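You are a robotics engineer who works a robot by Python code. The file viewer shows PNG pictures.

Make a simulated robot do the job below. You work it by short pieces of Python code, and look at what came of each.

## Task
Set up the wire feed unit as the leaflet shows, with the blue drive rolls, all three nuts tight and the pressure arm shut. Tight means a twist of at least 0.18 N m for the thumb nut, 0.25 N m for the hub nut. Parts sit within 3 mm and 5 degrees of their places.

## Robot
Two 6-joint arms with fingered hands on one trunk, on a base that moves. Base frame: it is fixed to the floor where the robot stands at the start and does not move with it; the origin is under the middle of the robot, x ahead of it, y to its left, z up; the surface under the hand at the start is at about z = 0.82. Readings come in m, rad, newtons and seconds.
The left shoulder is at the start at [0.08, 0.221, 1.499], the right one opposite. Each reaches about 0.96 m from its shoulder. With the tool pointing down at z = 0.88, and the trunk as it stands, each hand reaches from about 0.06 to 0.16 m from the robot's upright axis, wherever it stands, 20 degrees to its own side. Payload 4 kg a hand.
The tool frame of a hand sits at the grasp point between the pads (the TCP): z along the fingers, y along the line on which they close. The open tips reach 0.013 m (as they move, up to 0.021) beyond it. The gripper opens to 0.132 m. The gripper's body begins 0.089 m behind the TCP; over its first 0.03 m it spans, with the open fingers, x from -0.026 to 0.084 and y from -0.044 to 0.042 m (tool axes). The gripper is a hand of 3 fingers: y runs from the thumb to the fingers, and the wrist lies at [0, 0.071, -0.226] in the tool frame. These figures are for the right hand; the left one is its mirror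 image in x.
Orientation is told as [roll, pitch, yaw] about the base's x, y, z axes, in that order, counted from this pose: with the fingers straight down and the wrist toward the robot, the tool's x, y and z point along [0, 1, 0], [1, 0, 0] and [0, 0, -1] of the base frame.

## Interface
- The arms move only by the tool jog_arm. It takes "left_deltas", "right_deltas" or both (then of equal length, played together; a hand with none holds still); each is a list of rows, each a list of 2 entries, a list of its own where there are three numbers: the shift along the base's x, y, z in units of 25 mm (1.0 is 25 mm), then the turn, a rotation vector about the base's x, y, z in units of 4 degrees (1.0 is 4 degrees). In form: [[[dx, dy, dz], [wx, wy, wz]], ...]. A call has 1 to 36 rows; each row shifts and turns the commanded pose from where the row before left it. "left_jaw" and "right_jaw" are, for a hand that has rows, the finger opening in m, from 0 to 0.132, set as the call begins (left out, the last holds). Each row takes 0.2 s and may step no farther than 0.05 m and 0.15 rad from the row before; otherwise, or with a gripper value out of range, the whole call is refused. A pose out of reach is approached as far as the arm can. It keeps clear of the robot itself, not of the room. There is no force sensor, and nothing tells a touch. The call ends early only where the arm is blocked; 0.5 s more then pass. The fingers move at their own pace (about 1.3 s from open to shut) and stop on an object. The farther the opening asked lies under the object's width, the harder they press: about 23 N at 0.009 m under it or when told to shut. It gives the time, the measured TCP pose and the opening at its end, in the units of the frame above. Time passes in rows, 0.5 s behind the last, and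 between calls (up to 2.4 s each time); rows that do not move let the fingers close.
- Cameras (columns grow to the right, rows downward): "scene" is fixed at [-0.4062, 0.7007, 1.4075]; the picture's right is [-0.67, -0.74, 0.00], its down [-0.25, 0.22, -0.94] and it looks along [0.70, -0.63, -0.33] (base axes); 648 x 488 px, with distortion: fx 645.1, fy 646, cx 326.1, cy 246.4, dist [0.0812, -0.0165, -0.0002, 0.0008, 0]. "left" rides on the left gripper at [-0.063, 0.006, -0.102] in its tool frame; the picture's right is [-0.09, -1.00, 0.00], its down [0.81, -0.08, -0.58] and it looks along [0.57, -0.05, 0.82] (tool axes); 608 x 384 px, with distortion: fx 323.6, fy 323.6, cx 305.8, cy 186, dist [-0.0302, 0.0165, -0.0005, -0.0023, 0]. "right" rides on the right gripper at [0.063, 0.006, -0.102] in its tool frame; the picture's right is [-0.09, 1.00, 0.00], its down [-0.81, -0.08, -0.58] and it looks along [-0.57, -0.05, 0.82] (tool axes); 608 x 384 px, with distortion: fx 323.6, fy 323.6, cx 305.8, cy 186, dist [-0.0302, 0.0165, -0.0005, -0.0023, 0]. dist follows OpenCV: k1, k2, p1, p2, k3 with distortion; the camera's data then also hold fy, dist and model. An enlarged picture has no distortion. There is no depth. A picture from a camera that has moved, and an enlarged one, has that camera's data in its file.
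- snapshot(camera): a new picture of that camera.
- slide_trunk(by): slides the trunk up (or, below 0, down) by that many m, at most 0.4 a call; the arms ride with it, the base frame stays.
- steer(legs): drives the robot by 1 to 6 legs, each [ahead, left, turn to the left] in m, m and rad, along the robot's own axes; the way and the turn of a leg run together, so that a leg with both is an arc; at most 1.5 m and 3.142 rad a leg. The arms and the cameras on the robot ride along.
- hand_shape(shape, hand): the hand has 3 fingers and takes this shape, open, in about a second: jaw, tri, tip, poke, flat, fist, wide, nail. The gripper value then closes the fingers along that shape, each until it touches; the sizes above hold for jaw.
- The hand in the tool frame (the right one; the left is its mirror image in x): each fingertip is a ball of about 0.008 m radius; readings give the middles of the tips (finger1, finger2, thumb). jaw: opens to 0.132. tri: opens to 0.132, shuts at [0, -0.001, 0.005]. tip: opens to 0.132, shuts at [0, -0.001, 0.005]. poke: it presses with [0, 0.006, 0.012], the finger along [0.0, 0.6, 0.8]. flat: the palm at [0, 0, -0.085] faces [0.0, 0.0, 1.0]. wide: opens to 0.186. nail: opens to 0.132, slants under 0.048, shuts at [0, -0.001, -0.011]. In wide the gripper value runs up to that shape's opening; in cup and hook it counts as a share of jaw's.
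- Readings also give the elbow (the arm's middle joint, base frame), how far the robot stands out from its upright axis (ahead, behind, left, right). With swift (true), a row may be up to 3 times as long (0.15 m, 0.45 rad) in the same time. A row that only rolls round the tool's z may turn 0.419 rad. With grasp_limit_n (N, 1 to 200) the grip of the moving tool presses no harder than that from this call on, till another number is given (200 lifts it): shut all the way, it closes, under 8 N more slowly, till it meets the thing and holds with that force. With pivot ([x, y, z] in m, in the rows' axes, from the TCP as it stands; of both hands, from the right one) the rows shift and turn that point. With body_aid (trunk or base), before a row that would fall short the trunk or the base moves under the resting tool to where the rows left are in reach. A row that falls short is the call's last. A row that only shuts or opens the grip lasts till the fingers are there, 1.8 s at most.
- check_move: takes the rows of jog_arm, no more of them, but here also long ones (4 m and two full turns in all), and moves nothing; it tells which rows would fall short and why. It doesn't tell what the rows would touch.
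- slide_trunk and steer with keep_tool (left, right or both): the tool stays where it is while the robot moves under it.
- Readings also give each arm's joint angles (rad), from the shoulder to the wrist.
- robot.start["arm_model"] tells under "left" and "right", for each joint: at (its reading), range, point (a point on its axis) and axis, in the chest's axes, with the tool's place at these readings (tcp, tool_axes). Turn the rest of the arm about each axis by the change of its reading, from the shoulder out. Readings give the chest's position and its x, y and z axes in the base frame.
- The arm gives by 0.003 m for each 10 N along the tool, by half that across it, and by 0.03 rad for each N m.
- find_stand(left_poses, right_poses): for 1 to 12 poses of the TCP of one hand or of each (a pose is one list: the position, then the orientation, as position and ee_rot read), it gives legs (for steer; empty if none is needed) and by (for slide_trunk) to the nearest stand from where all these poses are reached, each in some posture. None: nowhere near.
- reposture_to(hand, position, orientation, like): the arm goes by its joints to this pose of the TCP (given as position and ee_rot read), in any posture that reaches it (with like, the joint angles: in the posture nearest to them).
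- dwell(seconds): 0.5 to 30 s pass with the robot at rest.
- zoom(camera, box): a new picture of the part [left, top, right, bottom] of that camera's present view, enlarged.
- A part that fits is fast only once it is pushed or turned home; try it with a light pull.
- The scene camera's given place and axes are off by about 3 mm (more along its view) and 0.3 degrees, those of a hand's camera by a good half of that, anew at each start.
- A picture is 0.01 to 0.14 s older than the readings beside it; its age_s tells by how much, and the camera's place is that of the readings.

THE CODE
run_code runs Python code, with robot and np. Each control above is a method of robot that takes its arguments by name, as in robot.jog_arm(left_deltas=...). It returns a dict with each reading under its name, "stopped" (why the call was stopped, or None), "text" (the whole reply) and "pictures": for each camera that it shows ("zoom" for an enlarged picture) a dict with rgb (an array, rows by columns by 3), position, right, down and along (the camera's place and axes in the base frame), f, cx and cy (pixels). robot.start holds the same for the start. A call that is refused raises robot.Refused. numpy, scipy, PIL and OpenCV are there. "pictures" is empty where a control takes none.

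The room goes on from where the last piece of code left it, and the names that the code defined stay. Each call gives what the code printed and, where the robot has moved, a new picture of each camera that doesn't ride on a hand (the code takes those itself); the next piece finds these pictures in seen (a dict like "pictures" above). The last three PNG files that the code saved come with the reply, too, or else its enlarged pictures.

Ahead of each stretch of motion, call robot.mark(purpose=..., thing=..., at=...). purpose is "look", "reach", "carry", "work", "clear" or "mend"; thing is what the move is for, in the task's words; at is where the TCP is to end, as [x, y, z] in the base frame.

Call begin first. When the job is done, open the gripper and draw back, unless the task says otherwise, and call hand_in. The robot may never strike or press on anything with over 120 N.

Request:
begin()

```text
The code runs in /workdir/runs/start0.
time_s: 0.0
left_position: [0.5292, 0.6822, 1.0819]
left_ee_rot: [-0.002, 0.001, -0.001]
left_opening: 0.1316
left_shape: jaw
left_fingertips: [[-0.0122, 0.0744, 0.0044], [0.0126, 0.0748, 0.0049], [0.0001, -0.0757, 0.0043]]
left_joint angles: [0.73, 1.293, 0.0, 0.021, -0.459, -1.845, -0.735]
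left_elbow: [0.3582, 0.4691, 1.4328]
right_position: [0.5297, -0.6827, 1.0843]
right_ee_rot: [0.001, 0.002, -0.002]
right_opening: 0.1318
right_shape: jaw
right_fingertips: [[0.0126, 0.0737, 0.0047], [-0.0125, 0.074, 0.0048], [0.0003, -0.0753, 0.0042]]
right_joint angles: [0.73, 1.295, 0.0, 0.021, -0.459, -1.847, -0.735]
right_elbow: [0.3585, -0.4679, 1.4354]
trunk travel left (down, up): [-0.752, 0.088]
robot x, y, heading: [-0.0024, -0.001, -0.001]
stands out: [0.668, 0.29, 0.737, 0.738]
chest position: [0.0041, 0.0001, 1.4983]
chest axes: [[1.0, 0.0, -0.0034], [0.0, 1.0, 0.0], [0.0034, 0.0, 1.0]]
at 0 s; pictures: scene
```

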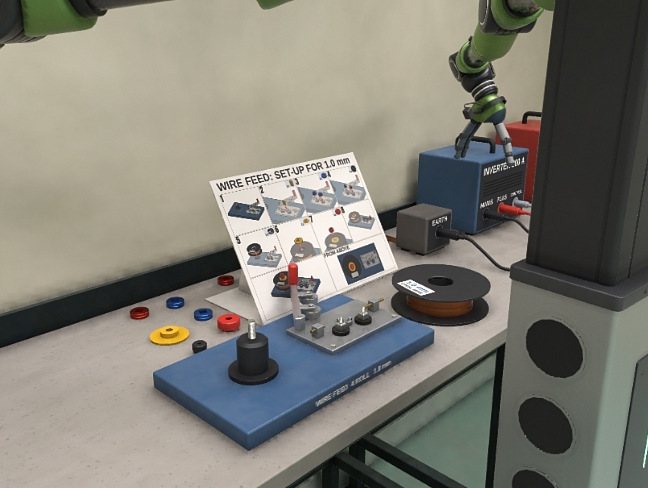

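```python
from PIL import Image
def save(p,name):
    Image.fromarray(p['rgb']).save(name)
r=robot.zoom(camera='scene',box=[200,140,410,330]); save(r['pictures']['zoom'],'a.png'); print(r['text'])
r=robot.zoom(camera='scene',box=[110,250,290,390]); save(r['pictures']['zoom'],'b.png')
r=robot.zoom(camera='scene',box=[260,250,420,370]); save(r['pictures']['zoom'],'c.png')
print(robot.start.keys()); print(robot.start['arm_model'])
```

```text
2.57 times; it has an f, cx and cy of its own
dict_keys(['stopped', 'text', 'time_s', 'left_position', 'left_ee_rot', 'left_opening', 'left_shape', 'left_fingertips', 'left_joint angles', 'left_elbow', 'right_position', 'right_ee_rot', 'right_opening', 'right_shape', 'right_fingertips', 'right_joint angles', 'right_elbow', 'trunk travel left (down, up)', 'robot x, y, heading', 'stands out', 'chest position', 'chest axes', 'pictures', 'arm_model'])
{'left': {'at': [0.72972, 1.29416, 0.0, 0.02147, -0.45937, -1.84446, -0.73409], 'range': [[-1.8675, 1.8675], [-1.15192, 2.16421], [0.0, 0.0], [0.03491, 2.56563], [-2.86234, 2.86234], [-2.00713, 2.00713], [-3.00197, 3.00197]], 'point': [[0.0745, 0.2208, 0.104], [0.0749, 0.2208, 0.0004], [0.1556, 0.293, -0.0301], [0.3517, 0.4682, -0.0646], [0.4237, 0.5324, -0.1287], [0.5916, 0.6825, -0.1868], [0.5469, 0.6824, -0.2406]], 'axis': [[-0.0034, 0.0, 1.0], [0.6666, -0.7454, 0.0023], [0.0, 0.0, 0.0], [0.6666, -0.7454, 0.0023], [-0.7221, -0.6451, 0.2499], [0.5156, -0.7427, -0.4272], [0.6392, 0.0014, 0.769]], 'slides': [False, False, False, False, False, False, False], 'tcp': [0.522, 0.6821, -0.4127], 'tool_axes': [[-0.0006, 1.0, -0.0013], [1.0, 0.0006, 0.0047], [0.0047, -0.0013, -1.0]]}, 'right': {'at': [0.72972, 1.29573, 0.0, 0.02164, -0.45955, -1.84621, -0.73478], 'range': [[-1.8675, 1.8675], [-1.15192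, 2.16421], [0.0, 0.0], [0.03491, 2.56563], [-2.86234, 2.86234], [-2.00713, 2.00713], [-3.00197, 3.00197]], 'point': [[0.0745, -0.2208, 0.104], [0.0749, -0.2208, 0.0004], [0.1557, -0.293, -0.0299], [0.3518, -0.4683, -0.064], [0.4239, -0.5326, -0.1279], [0.5919, -0.6827, -0.1856], [0.5471, -0.6826, -0.2394]], 'axis': [[0.0034, 0.0, -1.0], [-0.6666, -0.7454, -0.0023], [0.0, 0.0, 0.0], [-0.6666, -0.7454, -0.0023], [0.7224, -0.6454, -0.2482], [-0.5161, -0.7422, 0.4276], [-0.6393, 0.0015, -0.769]], 'slides': [False, False, False, False, False, False, False], 'tcp': [0.5222, -0.6823, -0.4116], 'tool_axes': [[0.0006, 1.0, 0.0014], [1.0, -0.0007, 0.0046], [0.0046, 0.0014, -1.0]]}}
at 0 s; pictures: a.png, b.png, c.png
```

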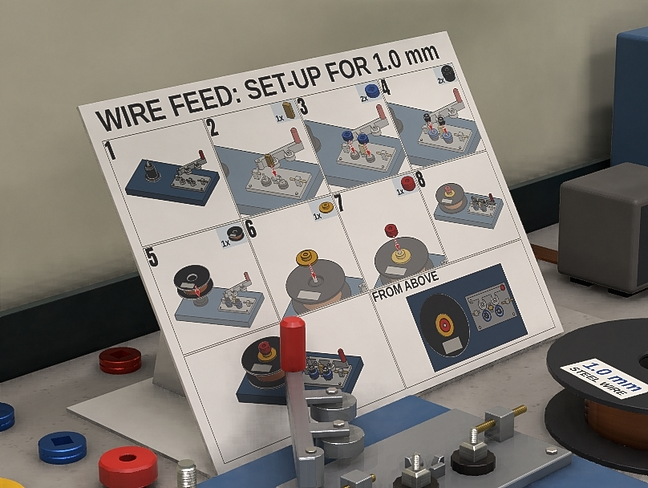

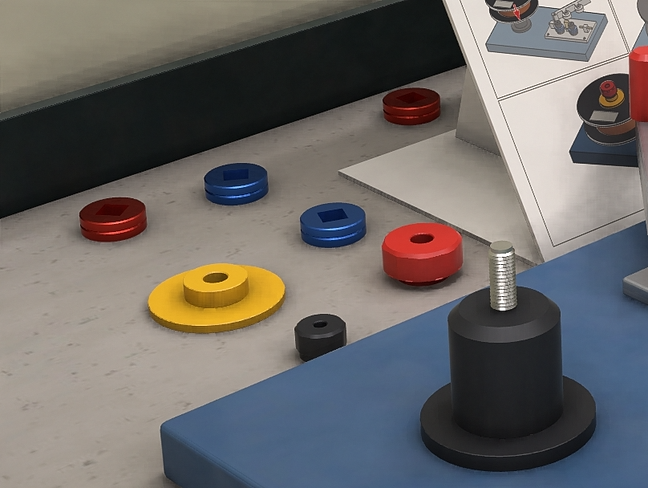

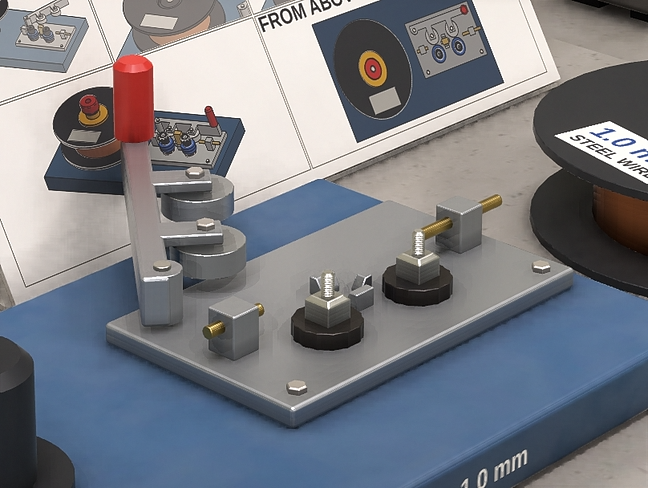

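```python
r=robot.zoom(camera='scene',box=[250,165,310,235]); save(r['pictures']['zoom'],'a.png'); print(r['text'])
r=robot.zoom(camera='scene',box=[295,155,375,225]); save(r['pictures']['zoom'],'b.png')
r=robot.zoom(camera='scene',box=[320,225,400,295]); save(r['pictures']['zoom'],'c.png')
```

```text
6.99 times; it has an f, cx and cy of its own
at 0 s; pictures: a.png, b.png, c.png
```

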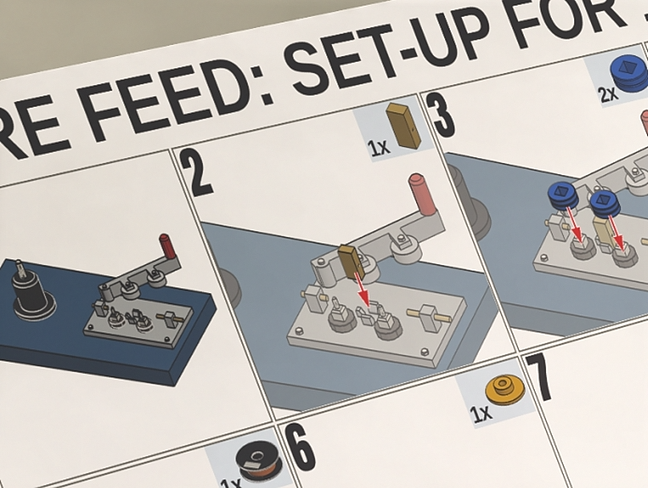

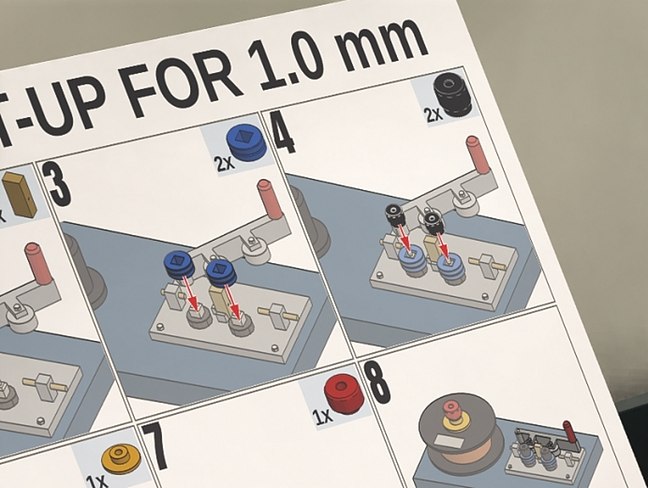

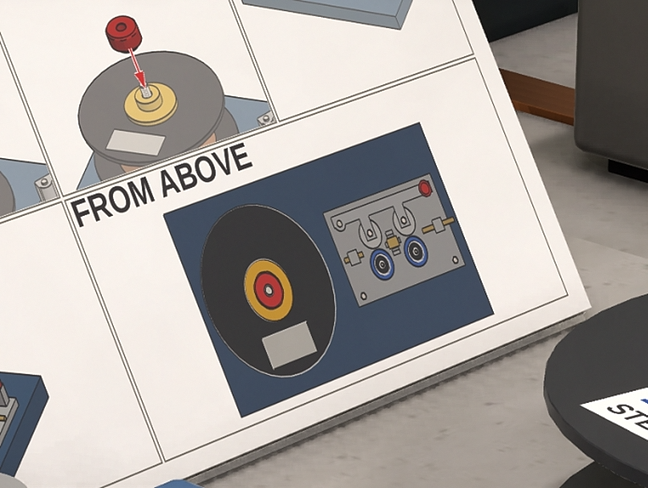

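```python
r=robot.zoom(camera='scene',box=[215,185,305,280]); save(r['pictures']['zoom'],'a.png'); print(r['text'])
r=robot.zoom(camera='scene',box=[275,195,385,270]); save(r['pictures']['zoom'],'b.png')
r=robot.zoom(camera='scene',box=[255,250,345,320]); save(r['pictures']['zoom'],'c.png')
```

```text
5.14 times; it has an f, cx and cy of its own
at 0 s; pictures: a.png, b.png, c.png
```

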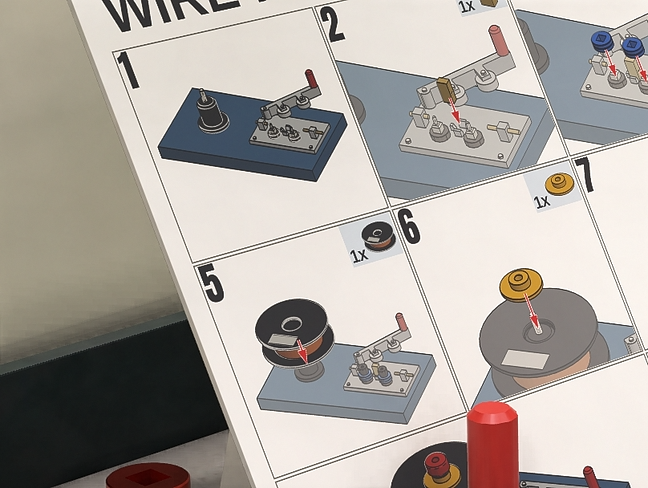

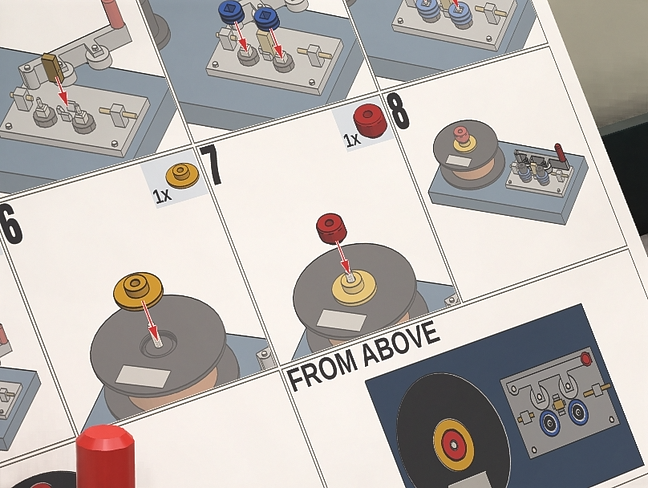

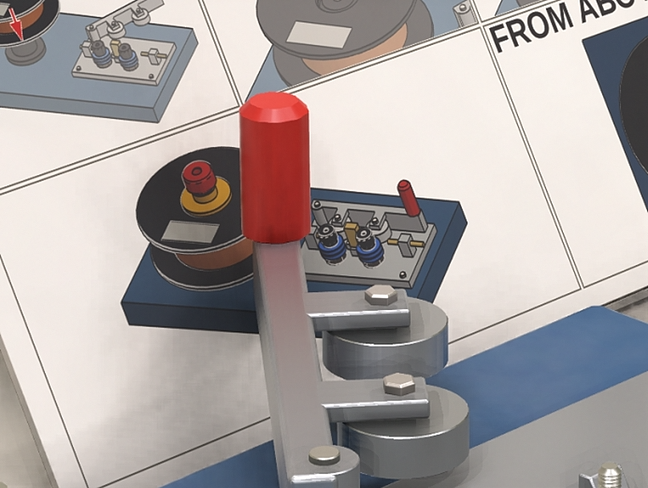

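```python
r=robot.snapshot(camera='left'); save(r['pictures']['left'],'a.png'); print(r['text'])
r=robot.snapshot(camera='right'); save(r['pictures']['right'],'b.png'); print(r['text'])
r=robot.zoom(camera='scene',box=[370,230,520,350]); save(r['pictures']['zoom'],'c.png')
```

```text
taken
taken
at 0 s; pictures: a.png, b.png, c.png
```

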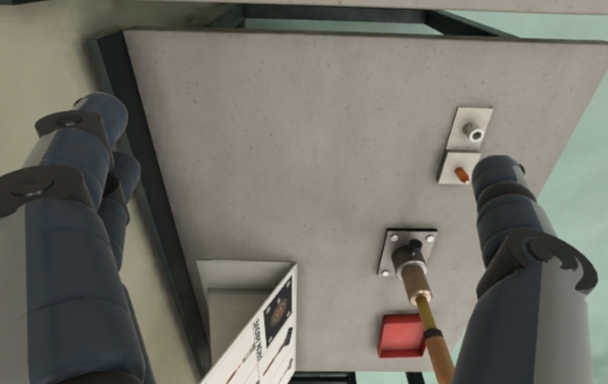

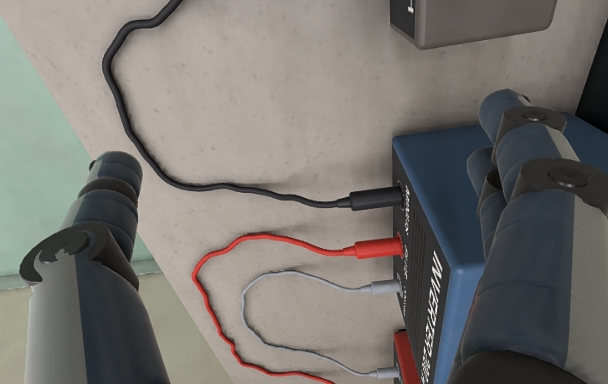

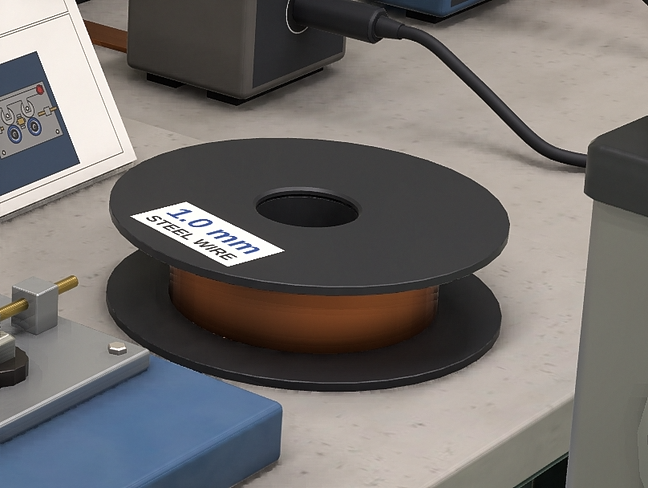

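```python
import cv2
from scipy.spatial.transform import Rotation as Rot
np.set_printoptions(precision=4,suppress=True,linewidth=150)
def ray(p,u,v):
    fx=p['f']; fy=p.get('fy',fx)
    if p.get('dist') is not None and np.any(np.array(p['dist'])!=0):
        K=np.array([[fx,0,p['cx']],[0,fy,p['cy']],[0,0,1.]])
        x,y=cv2.undistortPoints(np.array([[[u,v]]],float),K,np.array(p['dist'],float))[0,0]
    else:
        x,y=(u-p['cx'])/fx,(v-p['cy'])/fy
    d=np.array(p['right'])*x+np.array(p['down'])*y+np.array(p['along'])
    return np.array(p['position'],float),d/np.linalg.norm(d)
def onz(p,u,v,z):
    o,d=ray(p,u,v); return o+d*(z-o[2])/d[2]
def proj(p,X):
    X=np.atleast_2d(np.array(X,float))-np.array(p['position'])
    R=np.array([p['right'],p['down'],p['along']]); Y=X@R.T
    fx=p['f']; fy=p.get('fy',fx)
    K=np.array([[fx,0,p['cx']],[0,fy,p['cy']],[0,0,1.]])
    dist=np.array(p['dist'],float) if p.get('dist') is not None else np.zeros(5)
    return cv2.projectPoints(Y,np.zeros(3),np.zeros(3),K,dist)[0][:,0,:]
def tri(*obs):
    A=np.zeros((3,3));b=np.zeros(3);rs=[]
    for p,u,v in obs:
        o,d=ray(p,u,v);M=np.eye(3)-np.outer(d,d);A+=M;b+=M@o;rs.append((o,M))
    X=np.linalg.solve(A,b); return X,[round(float(np.linalg.norm(M@(X-o))),4) for o,M in rs]
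S0=robot.start['pictures']['scene']
print({k:v for k,v in S0.items() if k!='rgb'})
for n,(u,v,z) in dict(red1=(139,311,.83),blue1=(175,301,.83),blue2=(203,312,.83),red2=(226,279,.83),yel=(170,334,.825),blk=(199,345,.83),hubnut=(228,319,.84),
   baseFL=(249,448,.82),baseBL=(155,388,.82),baseFR=(433,343,.82),spool=(441,280,.865),edge1=(250,486,.82),edge2=(505,335,.82),leafL=(260,324,.82),leafR=(397,279,.82),foot=(205,298,.82),wall=(0,352,.82)).items():
    print(n,onz(S0,u,v,z))
r=robot.zoom(camera='scene',box=[0,200,330,488]); save(r['pictures']['zoom'],'a.png')
r=robot.zoom(camera='scene',box=[330,180,560,400]); save(r['pictures']['zoom'],'b.png')
r=robot.zoom(camera='scene',box=[190,290,300,400]); save(r['pictures']['zoom'],'c.png')
```

```text
{'position': array([-0.4062,  0.7007,  1.4075]), 'right': array([-0.6706, -0.7418,  0.    ]), 'down': array([-0.2463,  0.2227, -0.9433]), 'along': array([ 0.6997, -0.6326, -0.332 ]), 'f': 645.1, 'cx': 326.1, 'cy': 246.4, 'fy': 646.0, 'dist': array([ 0.0812, -0.0165, -0.0002,  0.0008,  0.    ]), 'model': 'radial', 'age_s': 0.099}
red1 [0.7719 0.1625 0.83  ]
blue1 [0.7665 0.0818 0.83  ]
blue2 [0.6777 0.0672 0.83  ]
red2 [ 0.7977 -0.07    0.83  ]
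yel [0.644  0.1628 0.825 ]
blk [0.5583 0.15   0.83  ]
hubnut [0.597  0.0588 0.84  ]
baseFL [0.2557 0.2528 0.82  ]
baseBL [0.4937 0.275  0.82  ]
baseFR [ 0.2807 -0.1968  0.82  ]
spool [ 0.4025 -0.3714  0.865 ]
edge1 [0.1897 0.2984 0.82  ]
edge2 [ 0.2085 -0.3283  0.82  ]
leafL [0.5689 0.0011 0.82  ]
leafR [ 0.5437 -0.3872  0.82  ]
foot [0.7563 0.0138 0.82  ]
wall [0.8007 0.4222 0.82  ]
at 0 s; pictures: a.png, b.png, c.png
```

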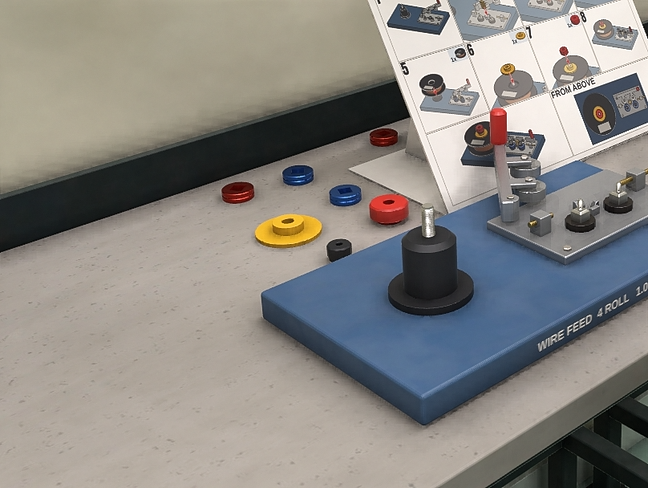

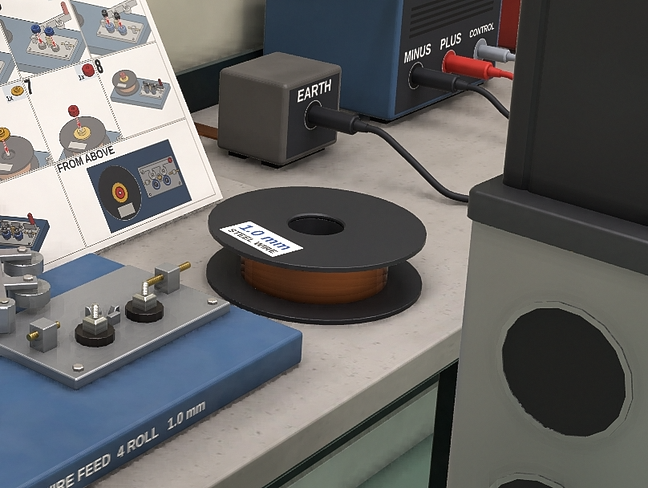

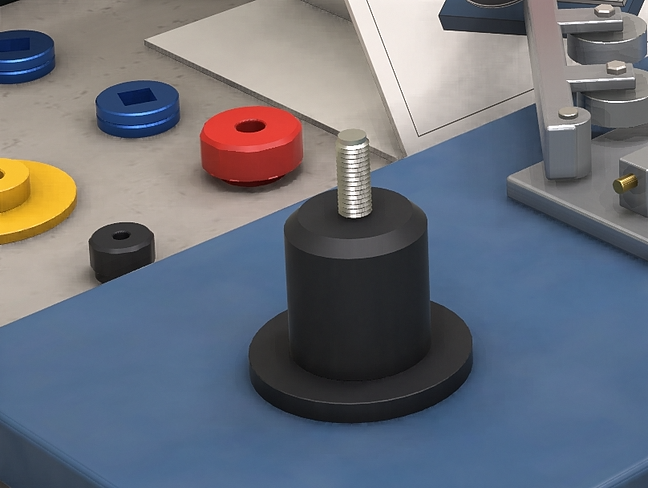

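```python
AM=robot.start['arm_model']
R0=np.array([[0,1,0],[1,0,0],[0,0,-1.]]).T
def Rof(rpy): return Rot.from_euler('xyz',rpy).as_matrix()@R0
def rpyof(R): return Rot.from_matrix(R@R0.T).as_euler('xyz')
def rv(a,t):
    a=np.array(a,float); n=np.linalg.norm(a)
    if n<1e-9: return np.eye(3)
    a=a/n; K=np.array([[0,-a[2],a[1]],[a[2],0,-a[0]],[-a[1],a[0],0]])
    return np.eye(3)+np.sin(t)*K+(1-np.cos(t))*K@K
def fk(h,q,full=False):
    m=AM[h]; R=np.eye(3); t=np.zeros(3); P=[];A=[]
    for i in range(7):
        p=np.array(m['point'][i]); a=np.array(m['axis'][i])
        P.append(R@p+t); A.append(R@a)
        Ri=rv(a,q[i]-m['at'][i]); t=t+R@(p-Ri@p); R=R@Ri
    X=R@np.array(m['tcp'])+t; Rt=R@np.array(m['tool_axes']).T
    return (X,Rt,P,A) if full else (X,Rt)
idx=[0,1,3,4,5,6]
def ik(h,X,R,q0,chest=np.array([0.004,0,1.498]),it=40):
    q=np.array(q0,float); Xc=np.array(X)-chest
    for k in range(it):
        x,r,P,A=fk(h,q,True)
        e=np.r_[Xc-x,Rot.from_matrix(R@r.T).as_rotvec()*0.3]
        if np.linalg.norm(e)<1e-5: break
        J=np.array([np.r_[np.cross(A[i],x-P[i]),A[i]*0.3] for i in idx]).T
        dq=J.T@np.linalg.solve(J@J.T+1e-5*np.eye(6),e)
        m=np.abs(dq).max()
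        if m>0.4: dq*=0.4/m
        q[idx]+=dq
    rg=np.array(AM[h]['range'])
    marg=min(min(q[i]-rg[i,0],rg[i,1]-q[i]) for i in idx)
    return q,np.linalg.norm(e),marg
qL=np.array(robot.start['left_joint angles']); qR=np.array(robot.start['right_joint angles'])
print(fk('left',qL))
def ikall(h,X,R,chest,n=30):
    rg=np.array(AM[h]['range']); out=[]
    rs=np.random.RandomState(0)
    for k in range(n):
        q0=rs.uniform(rg[:,0],rg[:,1])
        q,e,m=ik(h,X,R,q0,chest)
        q=(q+np.pi)%(2*np.pi)-np.pi
        m=min(min(q[i]-rg[i,0],rg[i,1]-q[i]) for i in idx)
        if e<1e-4 and m>0 and not any(np.abs(q-o).max()<1e-2 for o in out): out.append(q)
    return out
for cz in (1.498,1.3):
  for X in ([0.34,-0.05,0.9],[0.385,0.14,0.96],[0.7,0.07,0.83]):
    print(cz,X)
    for yaw in range(-180,180,30):
        s=ikall('left',X,Rof([0,0,np.radians(yaw)]),np.array([0.004,0,cz]),n=10)
        print('  ',yaw,[np.round(q[idx],2).tolist() for q in s])
```

```text
(array([ 0.5214,  0.6816, -0.4136]), array([[-0.0005,  1.    ,  0.0033],
       [ 1.    ,  0.0005, -0.0035],
       [-0.0035,  0.0033, -1.    ]]))
1.498 [0.34, -0.05, 0.9]
   -180 [[-0.96, -0.14, 1.83, 2.56, 1.3, 1.01], [-0.96, -0.14, 1.83, -0.58, -1.3, -2.13]]
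   -150 [[-0.99, -0.05, 1.73, 2.45, 1.63, 1.45], [-1.0, -0.05, 1.73, -0.7, -1.63, -1.69]]
   -120 [[-0.98, 0.05, 1.63, 2.47, 1.94, 1.86], [-0.98, 0.05, 1.63, -0.67, -1.94, -1.28]]
   -90 []
   -60 []
   -30 []
   0 []
   30 [[-0.63, 0.04, 1.64, -2.46, 1.92, -1.82], [-0.63, 0.04, 1.64, 0.68, -1.92, 1.32]]
   60 [[-0.62, -0.05, 1.74, -2.44, 1.6, -1.42], [-0.62, -0.05, 1.74, 0.7, -1.6, 1.72]]
   90 [[-0.66, -0.14, 1.83, -2.58, 1.27, -0.97], [-0.66, -0.14, 1.83, 0.56, -1.27, 2.17]]
   120 [[-0.75, -0.2, 1.88, 0.22, -1.02, 2.8]]
   150 [[-0.87, -0.2, 1.88, -0.25, -1.03, -2.74]]
1.498 [0.385, 0.14, 0.96]
   -180 [[-0.33, -0.35, 2.18, -0.23, -1.17, -2.79]]
   -150 [[-0.44, -0.29, 2.13, 2.58, 1.43, 0.93], [-0.44, -0.29, 2.13, -0.56, -1.43, -2.21]]
   -120 [[-0.48, -0.19, 2.05, 2.43, 1.77, 1.35], [-0.48, -0.19, 2.05, -0.71, -1.77, -1.79]]
   -90 []
   -60 []
   -30 []
   0 []
   30 []
   60 []
   90 [[-0.03, -0.19, 2.05, -2.43, 1.77, -1.35], [-0.03, -0.19, 2.05, 0.72, -1.77, 1.79]]
   120 [[-0.07, -0.28, 2.13, -2.57, 1.43, -0.93], [-0.07, -0.28, 2.13, 0.57, -1.43, 2.21]]
   150 [[-0.18, -0.35, 2.18, 0.23, -1.18, 2.79]]
1.498 [0.7, 0.07, 0.83]
   -180 []
   -150 []
   -120 []
   -90 []
   -60 []
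   -30 []
   0 []
   30 []
   60 []
   90 []
   120 []
   150 []
1.3 [0.34, -0.05, 0.9]
   -180 [[-0.96, 0.03, 2.26, 2.57, 1.81, 0.68], [-0.96, 0.03, 2.26, -0.57, -1.81, -2.46]]
   -150 []
   -120 []
   -90 []
   -60 []
   -30 []
   0 []
   30 []
   60 []
   90 [[-0.65, 0.02, 2.27, -2.59, 1.79, -0.65], [-0.66, 0.02, 2.27, 0.55, -1.79, 2.49]]
   120 [[-0.75, -0.03, 2.33, 0.19, -1.63, 2.92]]
   150 [[-0.87, -0.02, 2.33, -0.22, -1.64, -2.89]]
1.3 [0.385, 0.14, 0.96]
   -180 []
   -150 [[-0.44, 0.02, 2.52, 2.52, 2.01, 0.54], [-0.44, 0.02, 2.52, -0.62, -2.01, -2.6]]
   -120 []
   -90 []
   -60 []
   -30 []
   0 []
   30 []
   60 []
   90 []
   120 []
   150 []
1.3 [0.7, 0.07, 0.83]
   -180 [[-0.27, 0.55, 1.28, -0.19, -1.16, -2.86]]
   -150 [[-0.32, 0.61, 1.18, 2.62, 1.32, 0.85], [-0.32, 0.61, 1.18, -0.52, -1.32, -2.29]]
   -120 [[-0.35, 0.73, 0.97, 2.46, 1.56, 1.35], [-0.35, 0.73, 0.97, -0.68, -1.56, -1.79]]
   -90 [[-0.34, 0.9, 0.65, 2.48, 1.78, 1.85], [-0.34, 0.9, 0.65, -0.67, -1.78, -1.3]]
   -60 []
   -30 []
   0 []
   30 []
   60 [[-0.14, 0.92, 0.62, -2.49, 1.79, -1.89], [-0.14, 0.92, 0.62, 0.66, -1.79, 1.25]]
   90 [[-0.13, 0.74, 0.95, -2.45, 1.58, -1.39], [-0.13, 0.74, 0.95, 0.69, -1.58, 1.75]]
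   120 [[-0.15, 0.62, 1.16, -2.6, 1.34, -0.9], [-0.15, 0.62, 1.16, 0.54, -1.34, 2.24]]
   150 [[-0.2, 0.56, 1.27, 0.22, -1.17, 2.81]]
at 0 s; pictures: none, as the robot has not moved
```

```python
from scipy.spatial.transform import Slerp
ST={'last':robot.start}
CMD={h:[np.array(robot.start[h+'_position'],float),Rof([0,0,0])] for h in ('left','right')}
def Ry(yawdeg,tilt=None):
    R=Rof([0,0,np.radians(yawdeg)])
    if tilt is not None: R=Rot.from_rotvec(np.radians(tilt)).as_matrix()@R
    return R
def meas(h,r=None):
    r=r or ST['last']; return np.array(r[h+'_position'],float),Rof(r[h+'_ee_rot'])
def rows_from(poses,p0,R0_):
    rows=[];p=p0;R=R0_
    for P,Q in poses:
        rows.append([((P-p)/0.025).tolist(),(Rot.from_matrix(Q@R.T).as_rotvec()/np.radians(4)).tolist()]); p=P;R=Q
    return rows
def path(p0,Ra,wps,v=0.035,w=0.13,smooth=True,ease=True,n=None):
    # wps: list of (pos,R); dense polyline, rounded corners, resampled
    pts=[(np.array(p0,float),Ra)]+[(np.array(a,float),b) for a,b in wps]
    Ps=[pts[0][0]];Qs=[pts[0][1]]
    for (a,A),(b,B) in zip(pts[:-1],pts[1:]):
        rvv=Rot.from_matrix(B@A.T).as_rotvec()
        c=max(np.linalg.norm(b-a)/v,np.linalg.norm(rvv)/w); k=max(2,int(c*10))
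        for t in np.arange(1,k+1)/k:
            Ps.append(a+(b-a)*t);Qs.append(Rot.from_rotvec(rvv*t).as_matrix()@A)
    Ps=np.array(Ps);Q=Rot.from_matrix(np.array(Qs))
    if smooth and len(wps)>1:
        m=6; P2=Ps.copy()
        for i in range(len(Ps)):
            k=min(m,i,len(Ps)-1-i); P2[i]=Ps[i-k:i+k+1].mean(0)
        Ps=P2
    ds=np.maximum(np.linalg.norm(np.diff(Ps,axis=0),axis=1)/v,(Q[1:]*Q[:-1].inv()).magnitude()/w)+1e-9
    s=np.r_[0,np.cumsum(ds)]; L=s[-1]
    if n is None: n=int(np.ceil(L+(1.0 if ease else 0)-1e-6))
    n=max(n,1)
    wt=np.ones(n)
    if ease and n>=3: wt[0]=0.55;wt[-1]=0.45
    ss=np.minimum(np.cumsum(wt)/wt.sum()*L,L)
    sl=Slerp(s,Q)
    return [(np.array([np.interp(x,s,Ps[:,j]) for j in range(3)]),sl(x).as_matrix()) for x in ss]
def chest(): return np.array(ST['last']['chest position'],float)
def simq(h,poses,ch=None,q=None,show=False):
    ch=chest() if ch is None else np.array(ch); q=np.array(ST['last'][h+'_joint angles'] if q is None else q,float); worst=9;we=0
    for P,Q in poses:
        q,e,m=ik(h,P,Q,q,ch); worst=min(worst,m);we=max(we,e)
        if show: print(P,np.degrees(rpyof(Q)).round(0),q[idx].round(2),round(e,4),round(m,2))
    return q,round(worst,3),round(we,4)
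def rep(r,h):
    p,R=meas(h,r); e=Rot.from_matrix(R@CMD[h][1].T).as_rotvec()
    print(f"t={r['time_s']} {h} p={p} rpy={np.degrees(rpyof(R)).round(2)} open={r[h+'_opening']} errmm={((p-CMD[h][0])*1000).round(1)} erot={np.degrees(e).round(2)} stop={r['stopped']} chest={r['chest position']} q={np.array(r[h+'_joint angles'])[idx]}")
def run(h,poses,jaw=None,quiet=False,**kw):
    r=None
    for i in range(0,len(poses),36):
        ch=poses[i:i+36]
        a={h+'_deltas':rows_from(ch,*CMD[h])}
        if jaw is not None and i==0: a[h+'_jaw']=jaw
        r=robot.jog_arm(**a,**kw); ST['last']=r
        CMD[h]=[ch[-1][0].copy(),ch[-1][1].copy()]
        if r['stopped']:
            print('STOPPED',r['text']); rep(r,h); CMD[h]=list(meas(h,r)); return r
    if not quiet: rep(r,h)
    return r
def go(h,wps,jaw=None,v=0.035,w=0.13,quiet=False,smooth=True,ease=True,n=None,**kw):
    return run(h,path(*CMD[h],wps,v=v,w=w,smooth=smooth,ease=ease,n=n),jaw,quiet,**kw)
def chk(h,wps,v=0.035,w=0.13):
    ps=path(*CMD[h],wps,v=v,w=w); print(len(ps),simq(h,ps))
    print(robot.check_move(**{h+'_deltas':rows_from(ps[:36],*CMD[h])})['text'])
    return ps
def snap(cam,name=None):
    p=robot.snapshot(camera=cam)['pictures'][cam]
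    if name: save(p,name)
    return p
def zm(cam,box,name=None):
    p=robot.zoom(camera=cam,box=[int(round(b)) for b in box])['pictures']['zoom']
    if name: save(p,name)
    return p
wps=[([0.54,0.60,1.06],Ry(-50)),([0.53,0.45,1.03],Ry(-100)),([0.50,0.26,1.03],Ry(-140))]
ps=chk('left',wps); simq('left',ps,show=True)
```

```text
20 (array([-0.0173,  1.7378,  0.    , -1.6197, -2.3157, -0.6107, -0.139 ]), np.float64(-1.655), np.float64(0.0))
left hand would fall short: row 1, 2, 3, 4, 5, 6, 7, 8, 9, 10, 11, 12, 13, 14, 15, 16, 17, 18, 19, 20 (row 1: joint 3 at its end (1 is at the shoulder); short by 0.005 m and 0.035 rad; another posture of the arm reaches the last pose; with body_aid the robot looks for a place from which the rows are in reach)
left fingertips at the last pose, as now bent (base frame): [[0.434, 0.22, 1.027], [0.449, 0.202, 1.027], [0.555, 0.307, 1.029]]
[0.5301 0.6755 1.0801] [ 0.  0. -4.] [ 0.71  1.32 -0.04 -0.48 -1.78 -0.76] 0.0 -0.08
[0.5317 0.6633 1.0769] [  0.   0. -11.] [ 0.69  1.4  -0.23 -0.53 -1.64 -0.8 ] 0.0 -0.27
[0.5333 0.6511 1.0736] [  0.   0. -19.] [ 0.66  1.45 -0.37 -0.57 -1.52 -0.84] 0.0 -0.4
[0.5349 0.6389 1.0704] [  0.   0. -26.] [ 0.64  1.49 -0.48 -0.62 -1.41 -0.87] 0.0 -0.51
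[0.5365 0.6268 1.0671] [  0.   0. -34.] [ 0.62  1.53 -0.58 -0.67 -1.31 -0.91] 0.0 -0.61
[0.5381 0.6146 1.0639] [  0.   0. -41.] [ 0.6   1.56 -0.66 -0.73 -1.21 -0.94] 0.0 -0.7
[0.5394 0.6016 1.0605] [  0.   0. -49.] [ 0.57  1.58 -0.75 -0.79 -1.12 -0.96] 0.0 -0.78
[0.5388 0.5821 1.0564] [  0.   0. -56.] [ 0.55  1.61 -0.85 -0.86 -1.02 -0.96] 0.0 -0.88
[0.5373 0.5599 1.052 ] [  0.   0. -63.] [ 0.51  1.64 -0.94 -0.94 -0.92 -0.94] 0.0 -0.98
[0.5358 0.5376 1.0475] [  0.   0. -71.] [ 0.48  1.66 -1.03 -1.04 -0.83 -0.91] 0.0 -1.07
[0.5344 0.5154 1.0431] [  0.   0. -78.] [ 0.45  1.68 -1.11 -1.15 -0.76 -0.87] 0.0 -1.15
[0.5329 0.4932 1.0386] [  0.   0. -86.] [ 0.41  1.69 -1.18 -1.27 -0.69 -0.81] 0.0 -1.22
[0.5314 0.4709 1.0342] [  0.   0. -93.] [ 0.38  1.69 -1.24 -1.41 -0.63 -0.74] 0.0 -1.28
[0.5291 0.4462 1.0306] [   0.    0. -100.] [ 0.34  1.7  -1.31 -1.57 -0.59 -0.65] 0.0 -1.34
[0.5242 0.4131 1.03  ] [   0.    0. -108.] [ 0.29  1.71 -1.38 -1.74 -0.57 -0.53] 0.0 -1.42
[0.5187 0.3787 1.03  ] [   0.    0. -115.] [ 0.23  1.73 -1.45 -1.9  -0.57 -0.41] 0.0 -1.49
[0.5133 0.3443 1.03  ] [   0.    0. -122.] [ 0.16  1.73 -1.51 -2.04 -0.57 -0.31] 0.0 -1.55
[0.5079 0.3099 1.03  ] [   0.    0. -129.] [ 0.09  1.74 -1.56 -2.17 -0.59 -0.23] 0.0 -1.6
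[0.5024 0.2755 1.03  ] [   0.    0. -137.] [ 0.02  1.74 -1.6  -2.27 -0.6  -0.16] 0.0 -1.64
[0.5  0.26 1.03] [   0.    0. -140.] [-0.02  1.74 -1.62 -2.32 -0.61 -0.14] 0.0 -1.65
at 0 s; pictures: scene
```

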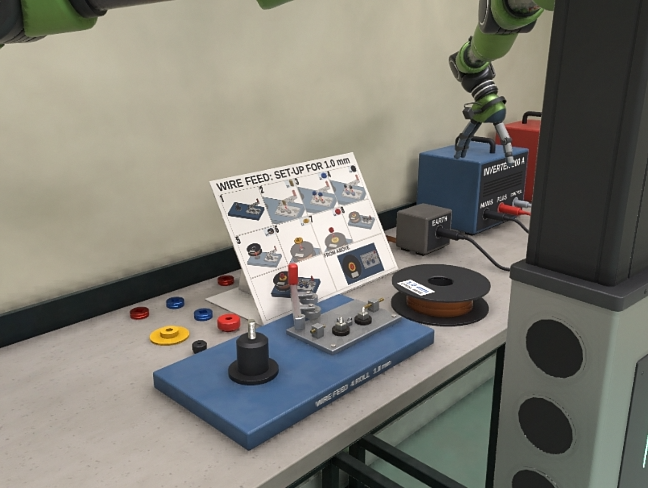

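```python
X=[0.53,0.27,1.02]; R=Ry(-160)
s=ikall('left',X,R,chest()); print(s)
q=[a for a in s if a[5]<0][0]
robot.mark(purpose='reach',thing='brass wire guide',at=X)
r=robot.reposture_to(hand='left',position=X,orientation=rpyof(R).tolist(),like=q.tolist()); ST['last']=r
CMD['left']=[np.array(X),R]; rep(r,'left')
L1=snap('left','a.png')
```

```text
[array([ 0.0645,  0.0621,  0.    ,  1.9675, -0.186 , -1.3586, -2.8818])]
t=4.3 left p=[0.5305 0.2711 1.0199] rpy=[  -0.23    0.06 -159.8 ] open=0.1316 errmm=[ 0.5  1.1 -0.1] erot=[0.23 0.02 0.2 ] stop=None chest=[0.0044, -0.0028, 1.4976] q=[ 0.066  0.058  1.983 -0.187 -1.363 -2.883]
at 4 s; pictures: scene, a.png
```

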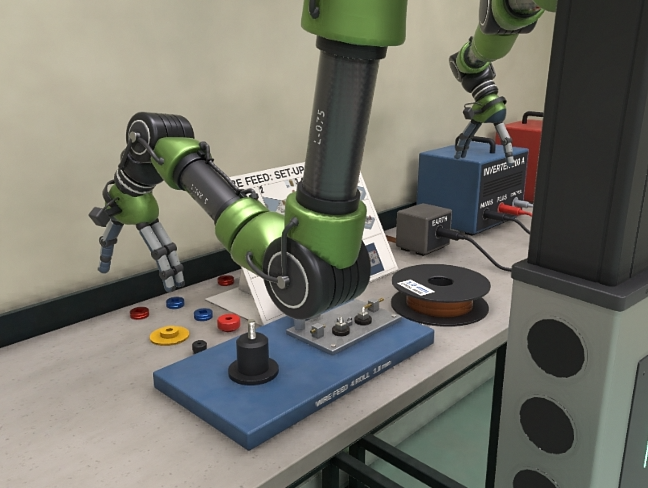

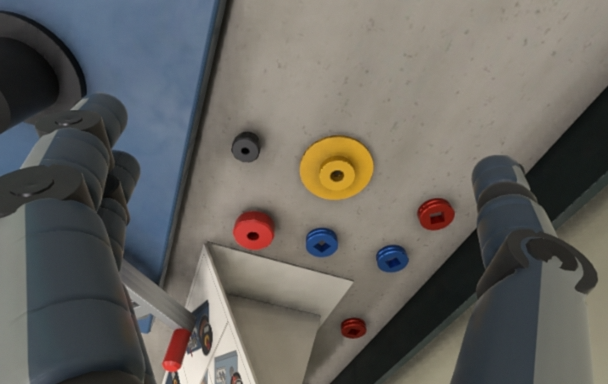

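```python
A1=zm('left',[100,200,400,384],'a.png')
A2=zm('left',[200,110,480,290],'b.png')
A3=zm('right',[0,0,608,384],'c.png')
for n,(u,v) in dict(a=(0,0),b=(607,0),c=(304,0),d=(304,383),e=(170,383)).items(): print(n,onz(L1,u,v,0.82))
```

```text
a [0.2881 0.1943 0.82  ]
b [0.7391 0.4115 0.82  ]
c [0.5128 0.302  0.82  ]
d [ 0.8019 -0.306   0.82  ]
e [ 0.5573 -0.4235  0.82  ]
at 4 s; pictures: a.png, b.png, c.png
```

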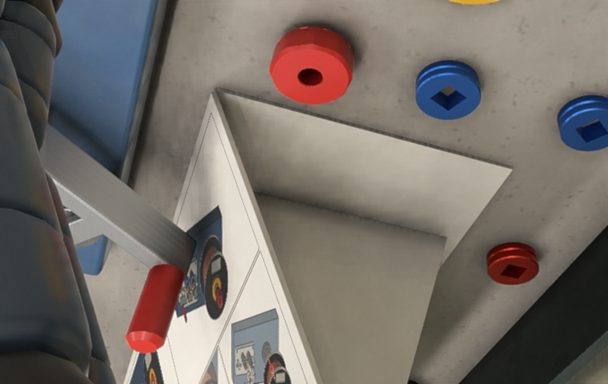

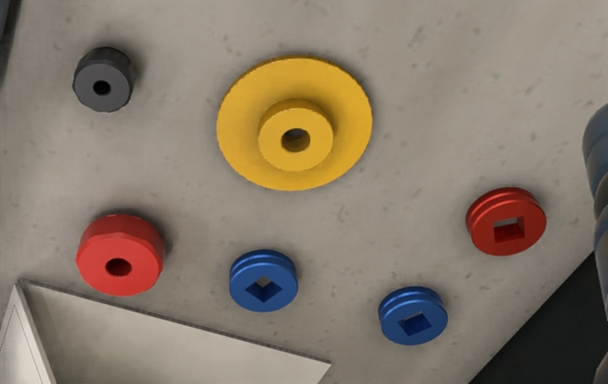

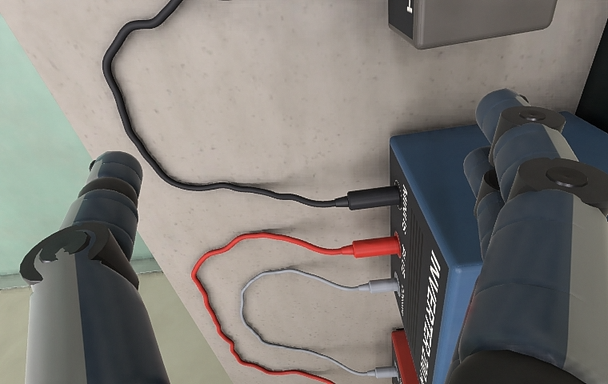

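```python
A1=zm('left',[255,320,356,384],'a.png')
A2=zm('scene',[360,205,440,265],'b.png')
print(onz(L1,305,383,0.82),onz(S0,392,238,0.82))
im=Image.fromarray(S0['rgb']).resize((1296,976),Image.LANCZOS); im.save('c.png')
```

```text
[ 0.8038 -0.3051  0.82  ] [ 0.7596 -0.606   0.82  ]
at 4 s; pictures: a.png, b.png, c.png
```

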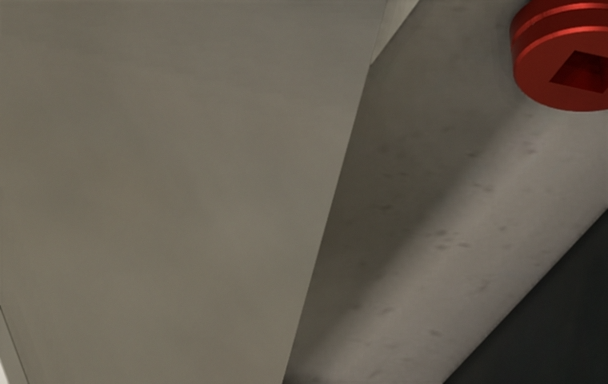

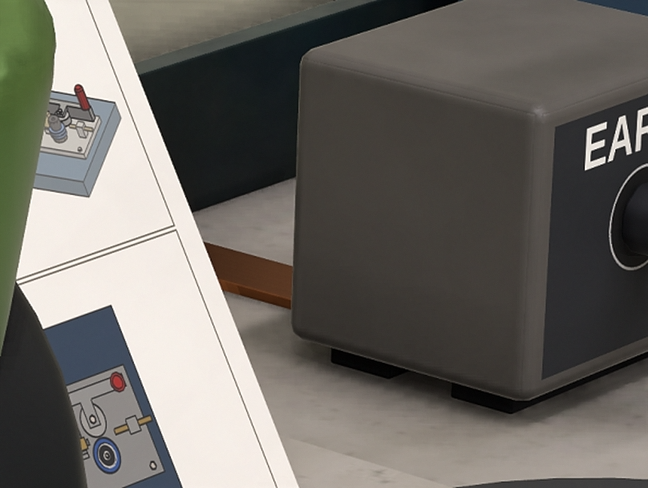

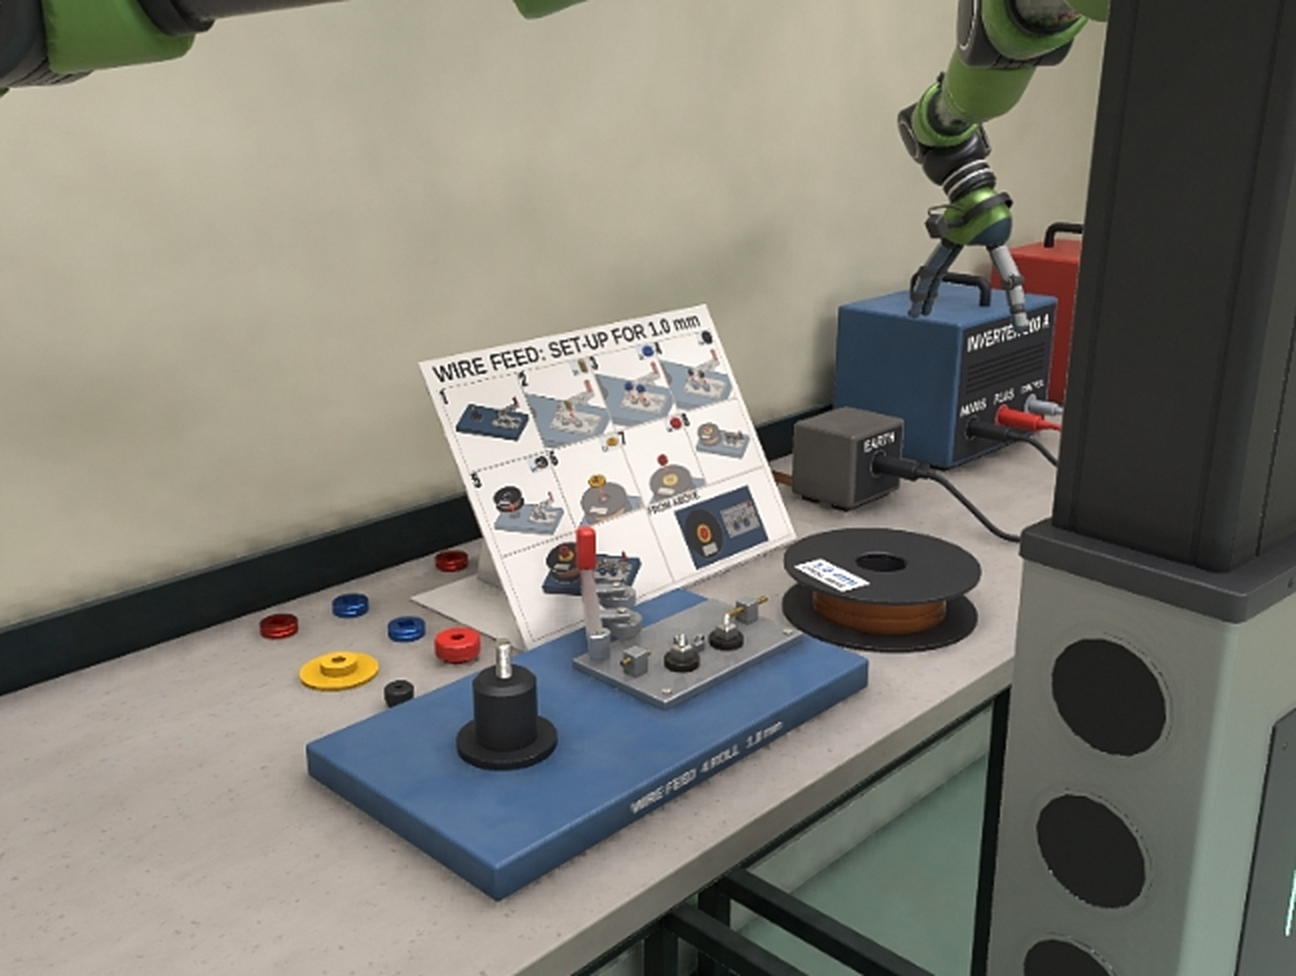

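```python
Zs=zm('scene',[110,250,290,390],'a.png'); Zl=zm('left',[200,110,480,290],'b.png')
for n,(a,b) in dict(blk=((320,324),(102,88)),yel=((215,277),(295,140)),hubnut=((422,238),(118,267)),blue2=((333,214),(264,289)),blue1=((236,174),(414,324)),red1=((112,209),(510,229)),foot=((339,171),(331,364))).items():
    print(n,tri((Zs,*a),(Zl,*b)))
for u,v in [(330,384),(470,238),(608,85)]: print('wall',onz(L1,u,v,0.82))
for u,v in [(0,348),(200,279)]: print('wallS',onz(S0,u,v,0.82))
print('leaf bl',onz(L1,207,243,0.82), 'base back edge',onz(L1,230,0,0.82),onz(L1,165,285,0.82))
# leaflet top corners: intersect with vertical plane through the side edge
bl=onz(L1,207,243,0.82); br=onz(S0,398,276,0.82); print(bl,br)
e=(br-bl)/np.linalg.norm(br-bl)
for P,(u,v) in ((bl,(209,181)),(br,(353,152))):
    o,d=ray(S0,u,v); t=((P-o)@e)/(d@e); print('top',o+d*t)
```

```text
blk (array([0.5151, 0.1726, 0.8598]), [0.0014, 0.0014])
yel (array([0.6061, 0.1825, 0.8556]), [0.001, 0.001])
hubnut (array([0.5573, 0.0808, 0.8649]), [0.0023, 0.0023])
blue2 (array([0.6388, 0.088 , 0.8529]), [0.0019, 0.0019])
blue1 (array([0.7334, 0.097 , 0.8492]), [0.0019, 0.0019])
red1 (array([0.7392, 0.1768, 0.8476]), [0.0, 0.0])
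foot (array([0.7131, 0.0377, 0.8411]), [0.0027, 0.0027])
wall [ 0.8518 -0.2875  0.82  ]
wall [0.8239 0.1523 0.82  ]
wall [0.8049 0.3653 0.82  ]
wallS [0.817  0.4172 0.82  ]
wallS [ 0.8603 -0.0375  0.82  ]
leaf bl [ 0.5172 -0.0034  0.82  ] base back edge [0.458  0.2758 0.82  ] [ 0.485  -0.1142  0.82  ]
[ 0.5172 -0.0034  0.82  ] [ 0.555  -0.4033  0.82  ]
top [0.7081 0.0146 1.0956]
top [ 0.7023 -0.3893  1.103 ]
at 4 s; pictures: a.png, b.png
```

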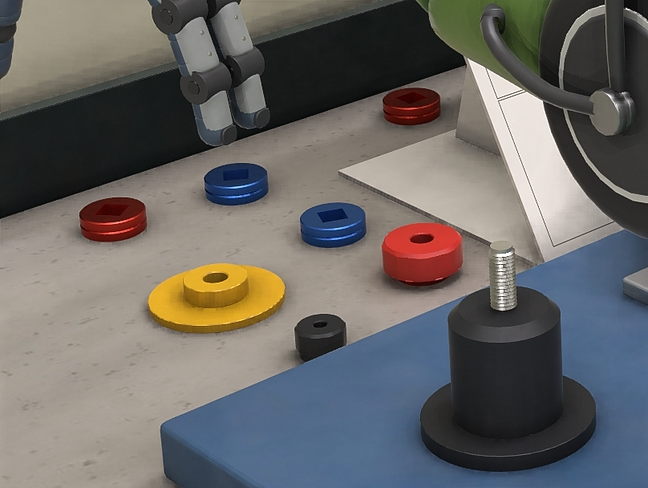

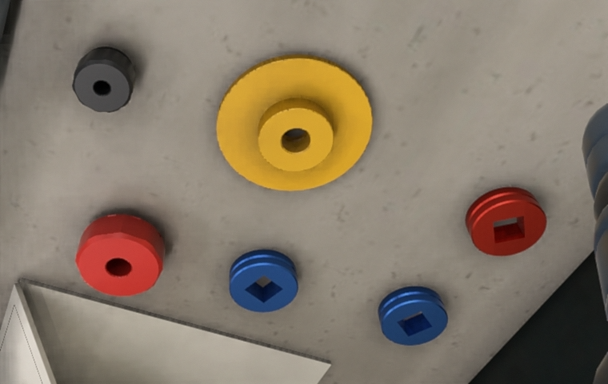

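```python
X=[0.70,0.14,1.05]
ps=chk('left',[(X,Ry(-160))])
robot.mark(purpose='look',thing='brass wire guide and second thumb nut behind the leaflet',at=X)
run('left',ps)
L2=snap('left','a.png')
```

```text
8 (array([-0.1827,  0.5468,  0.    ,  1.3579, -0.3449, -1.2982, -2.6215]), np.float64(0.138), np.float64(0.0))
every row is in reach
left fingertips at the last pose, as now bent (base frame): [[0.626, 0.126, 1.045], [0.635, 0.103, 1.045], [0.771, 0.165, 1.046]]
t=6.3 left p=[0.7008 0.141  1.0517] rpy=[  -0.34    0.   -159.8 ] open=0.1316 errmm=[0.8 1.  1.7] erot=[0.32 0.12 0.2 ] stop=None chest=[0.0049, -0.0025, 1.4984] q=[-0.187  0.539  1.386 -0.351 -1.316 -2.621]
at 6 s; pictures: scene, a.png
```

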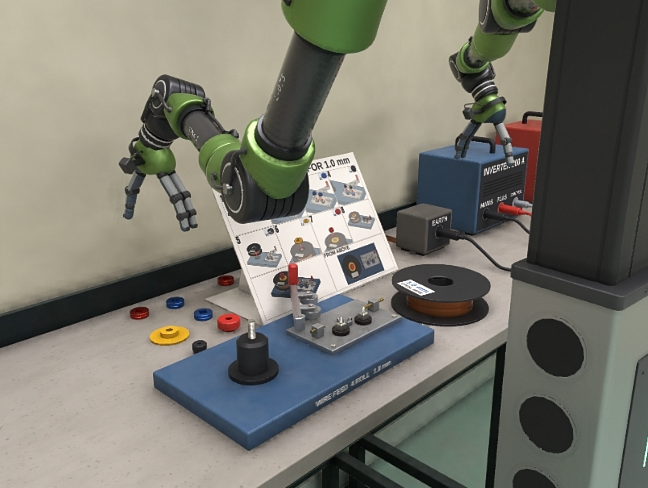

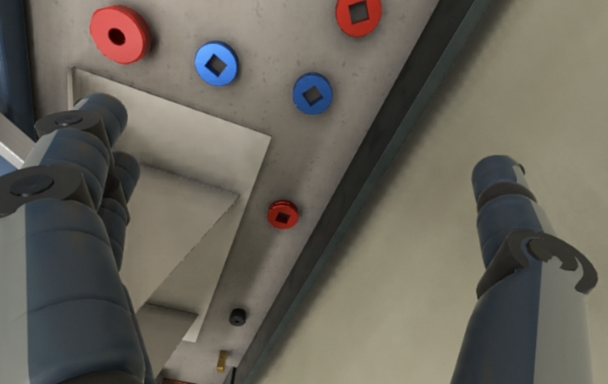

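```python
Z1=zm('left',[150,290,300,384],'a.png')
Z2=zm('left',[170,20,400,160],'b.png')
Z3=zm('left',[195,340,255,378],'c.png')
for n,(a,b) in dict(hubnut=((253,236),(117,37)),blue2=((322,247),(216,64)),blue1=((392,262),(313,96)),red1=((436,218),(359,12)),red2=((353,330),(283,218)),foot=((353,281),(271,137)),bl=((207,243),(70,67))).items():
    print(n,tri((L1,*a),(L2,*b)))
for n,(u,v) in dict(nut=(238,316),guide=(222,353),footR=(195,342),w1=(240,366),w2=(438,0),w3=(330,197)).items(): print(n,onz(L2,u,v,0.83))
```

```text
hubnut (array([0.5562, 0.0858, 0.8728]), [0.0006, 0.0006])
blue2 (array([0.6335, 0.0969, 0.8659]), [0.001, 0.001])
blue1 (array([0.7223, 0.1064, 0.862 ]), [0.0008, 0.0008])
red1 (array([0.7248, 0.1848, 0.8635]), [0.0009, 0.0009])
red2 (array([ 0.7569, -0.0436,  0.8583]), [0.0002, 0.0002])
foot (array([0.7044, 0.0468, 0.8529]), [0.0003, 0.0003])
bl (array([0.5153, 0.0361, 0.8567]), [0.0002, 0.0002])
nut [ 0.7825 -0.3015  0.83  ]
guide [ 0.794  -0.4317  0.83  ]
footR [ 0.7371 -0.4154  0.83  ]
w1 [ 0.8419 -0.4651  0.83  ]
w2 [0.7893 0.2228 0.83  ]
w3 [ 0.8046 -0.0094  0.83  ]
at 6 s; pictures: a.png, b.png, c.png
```

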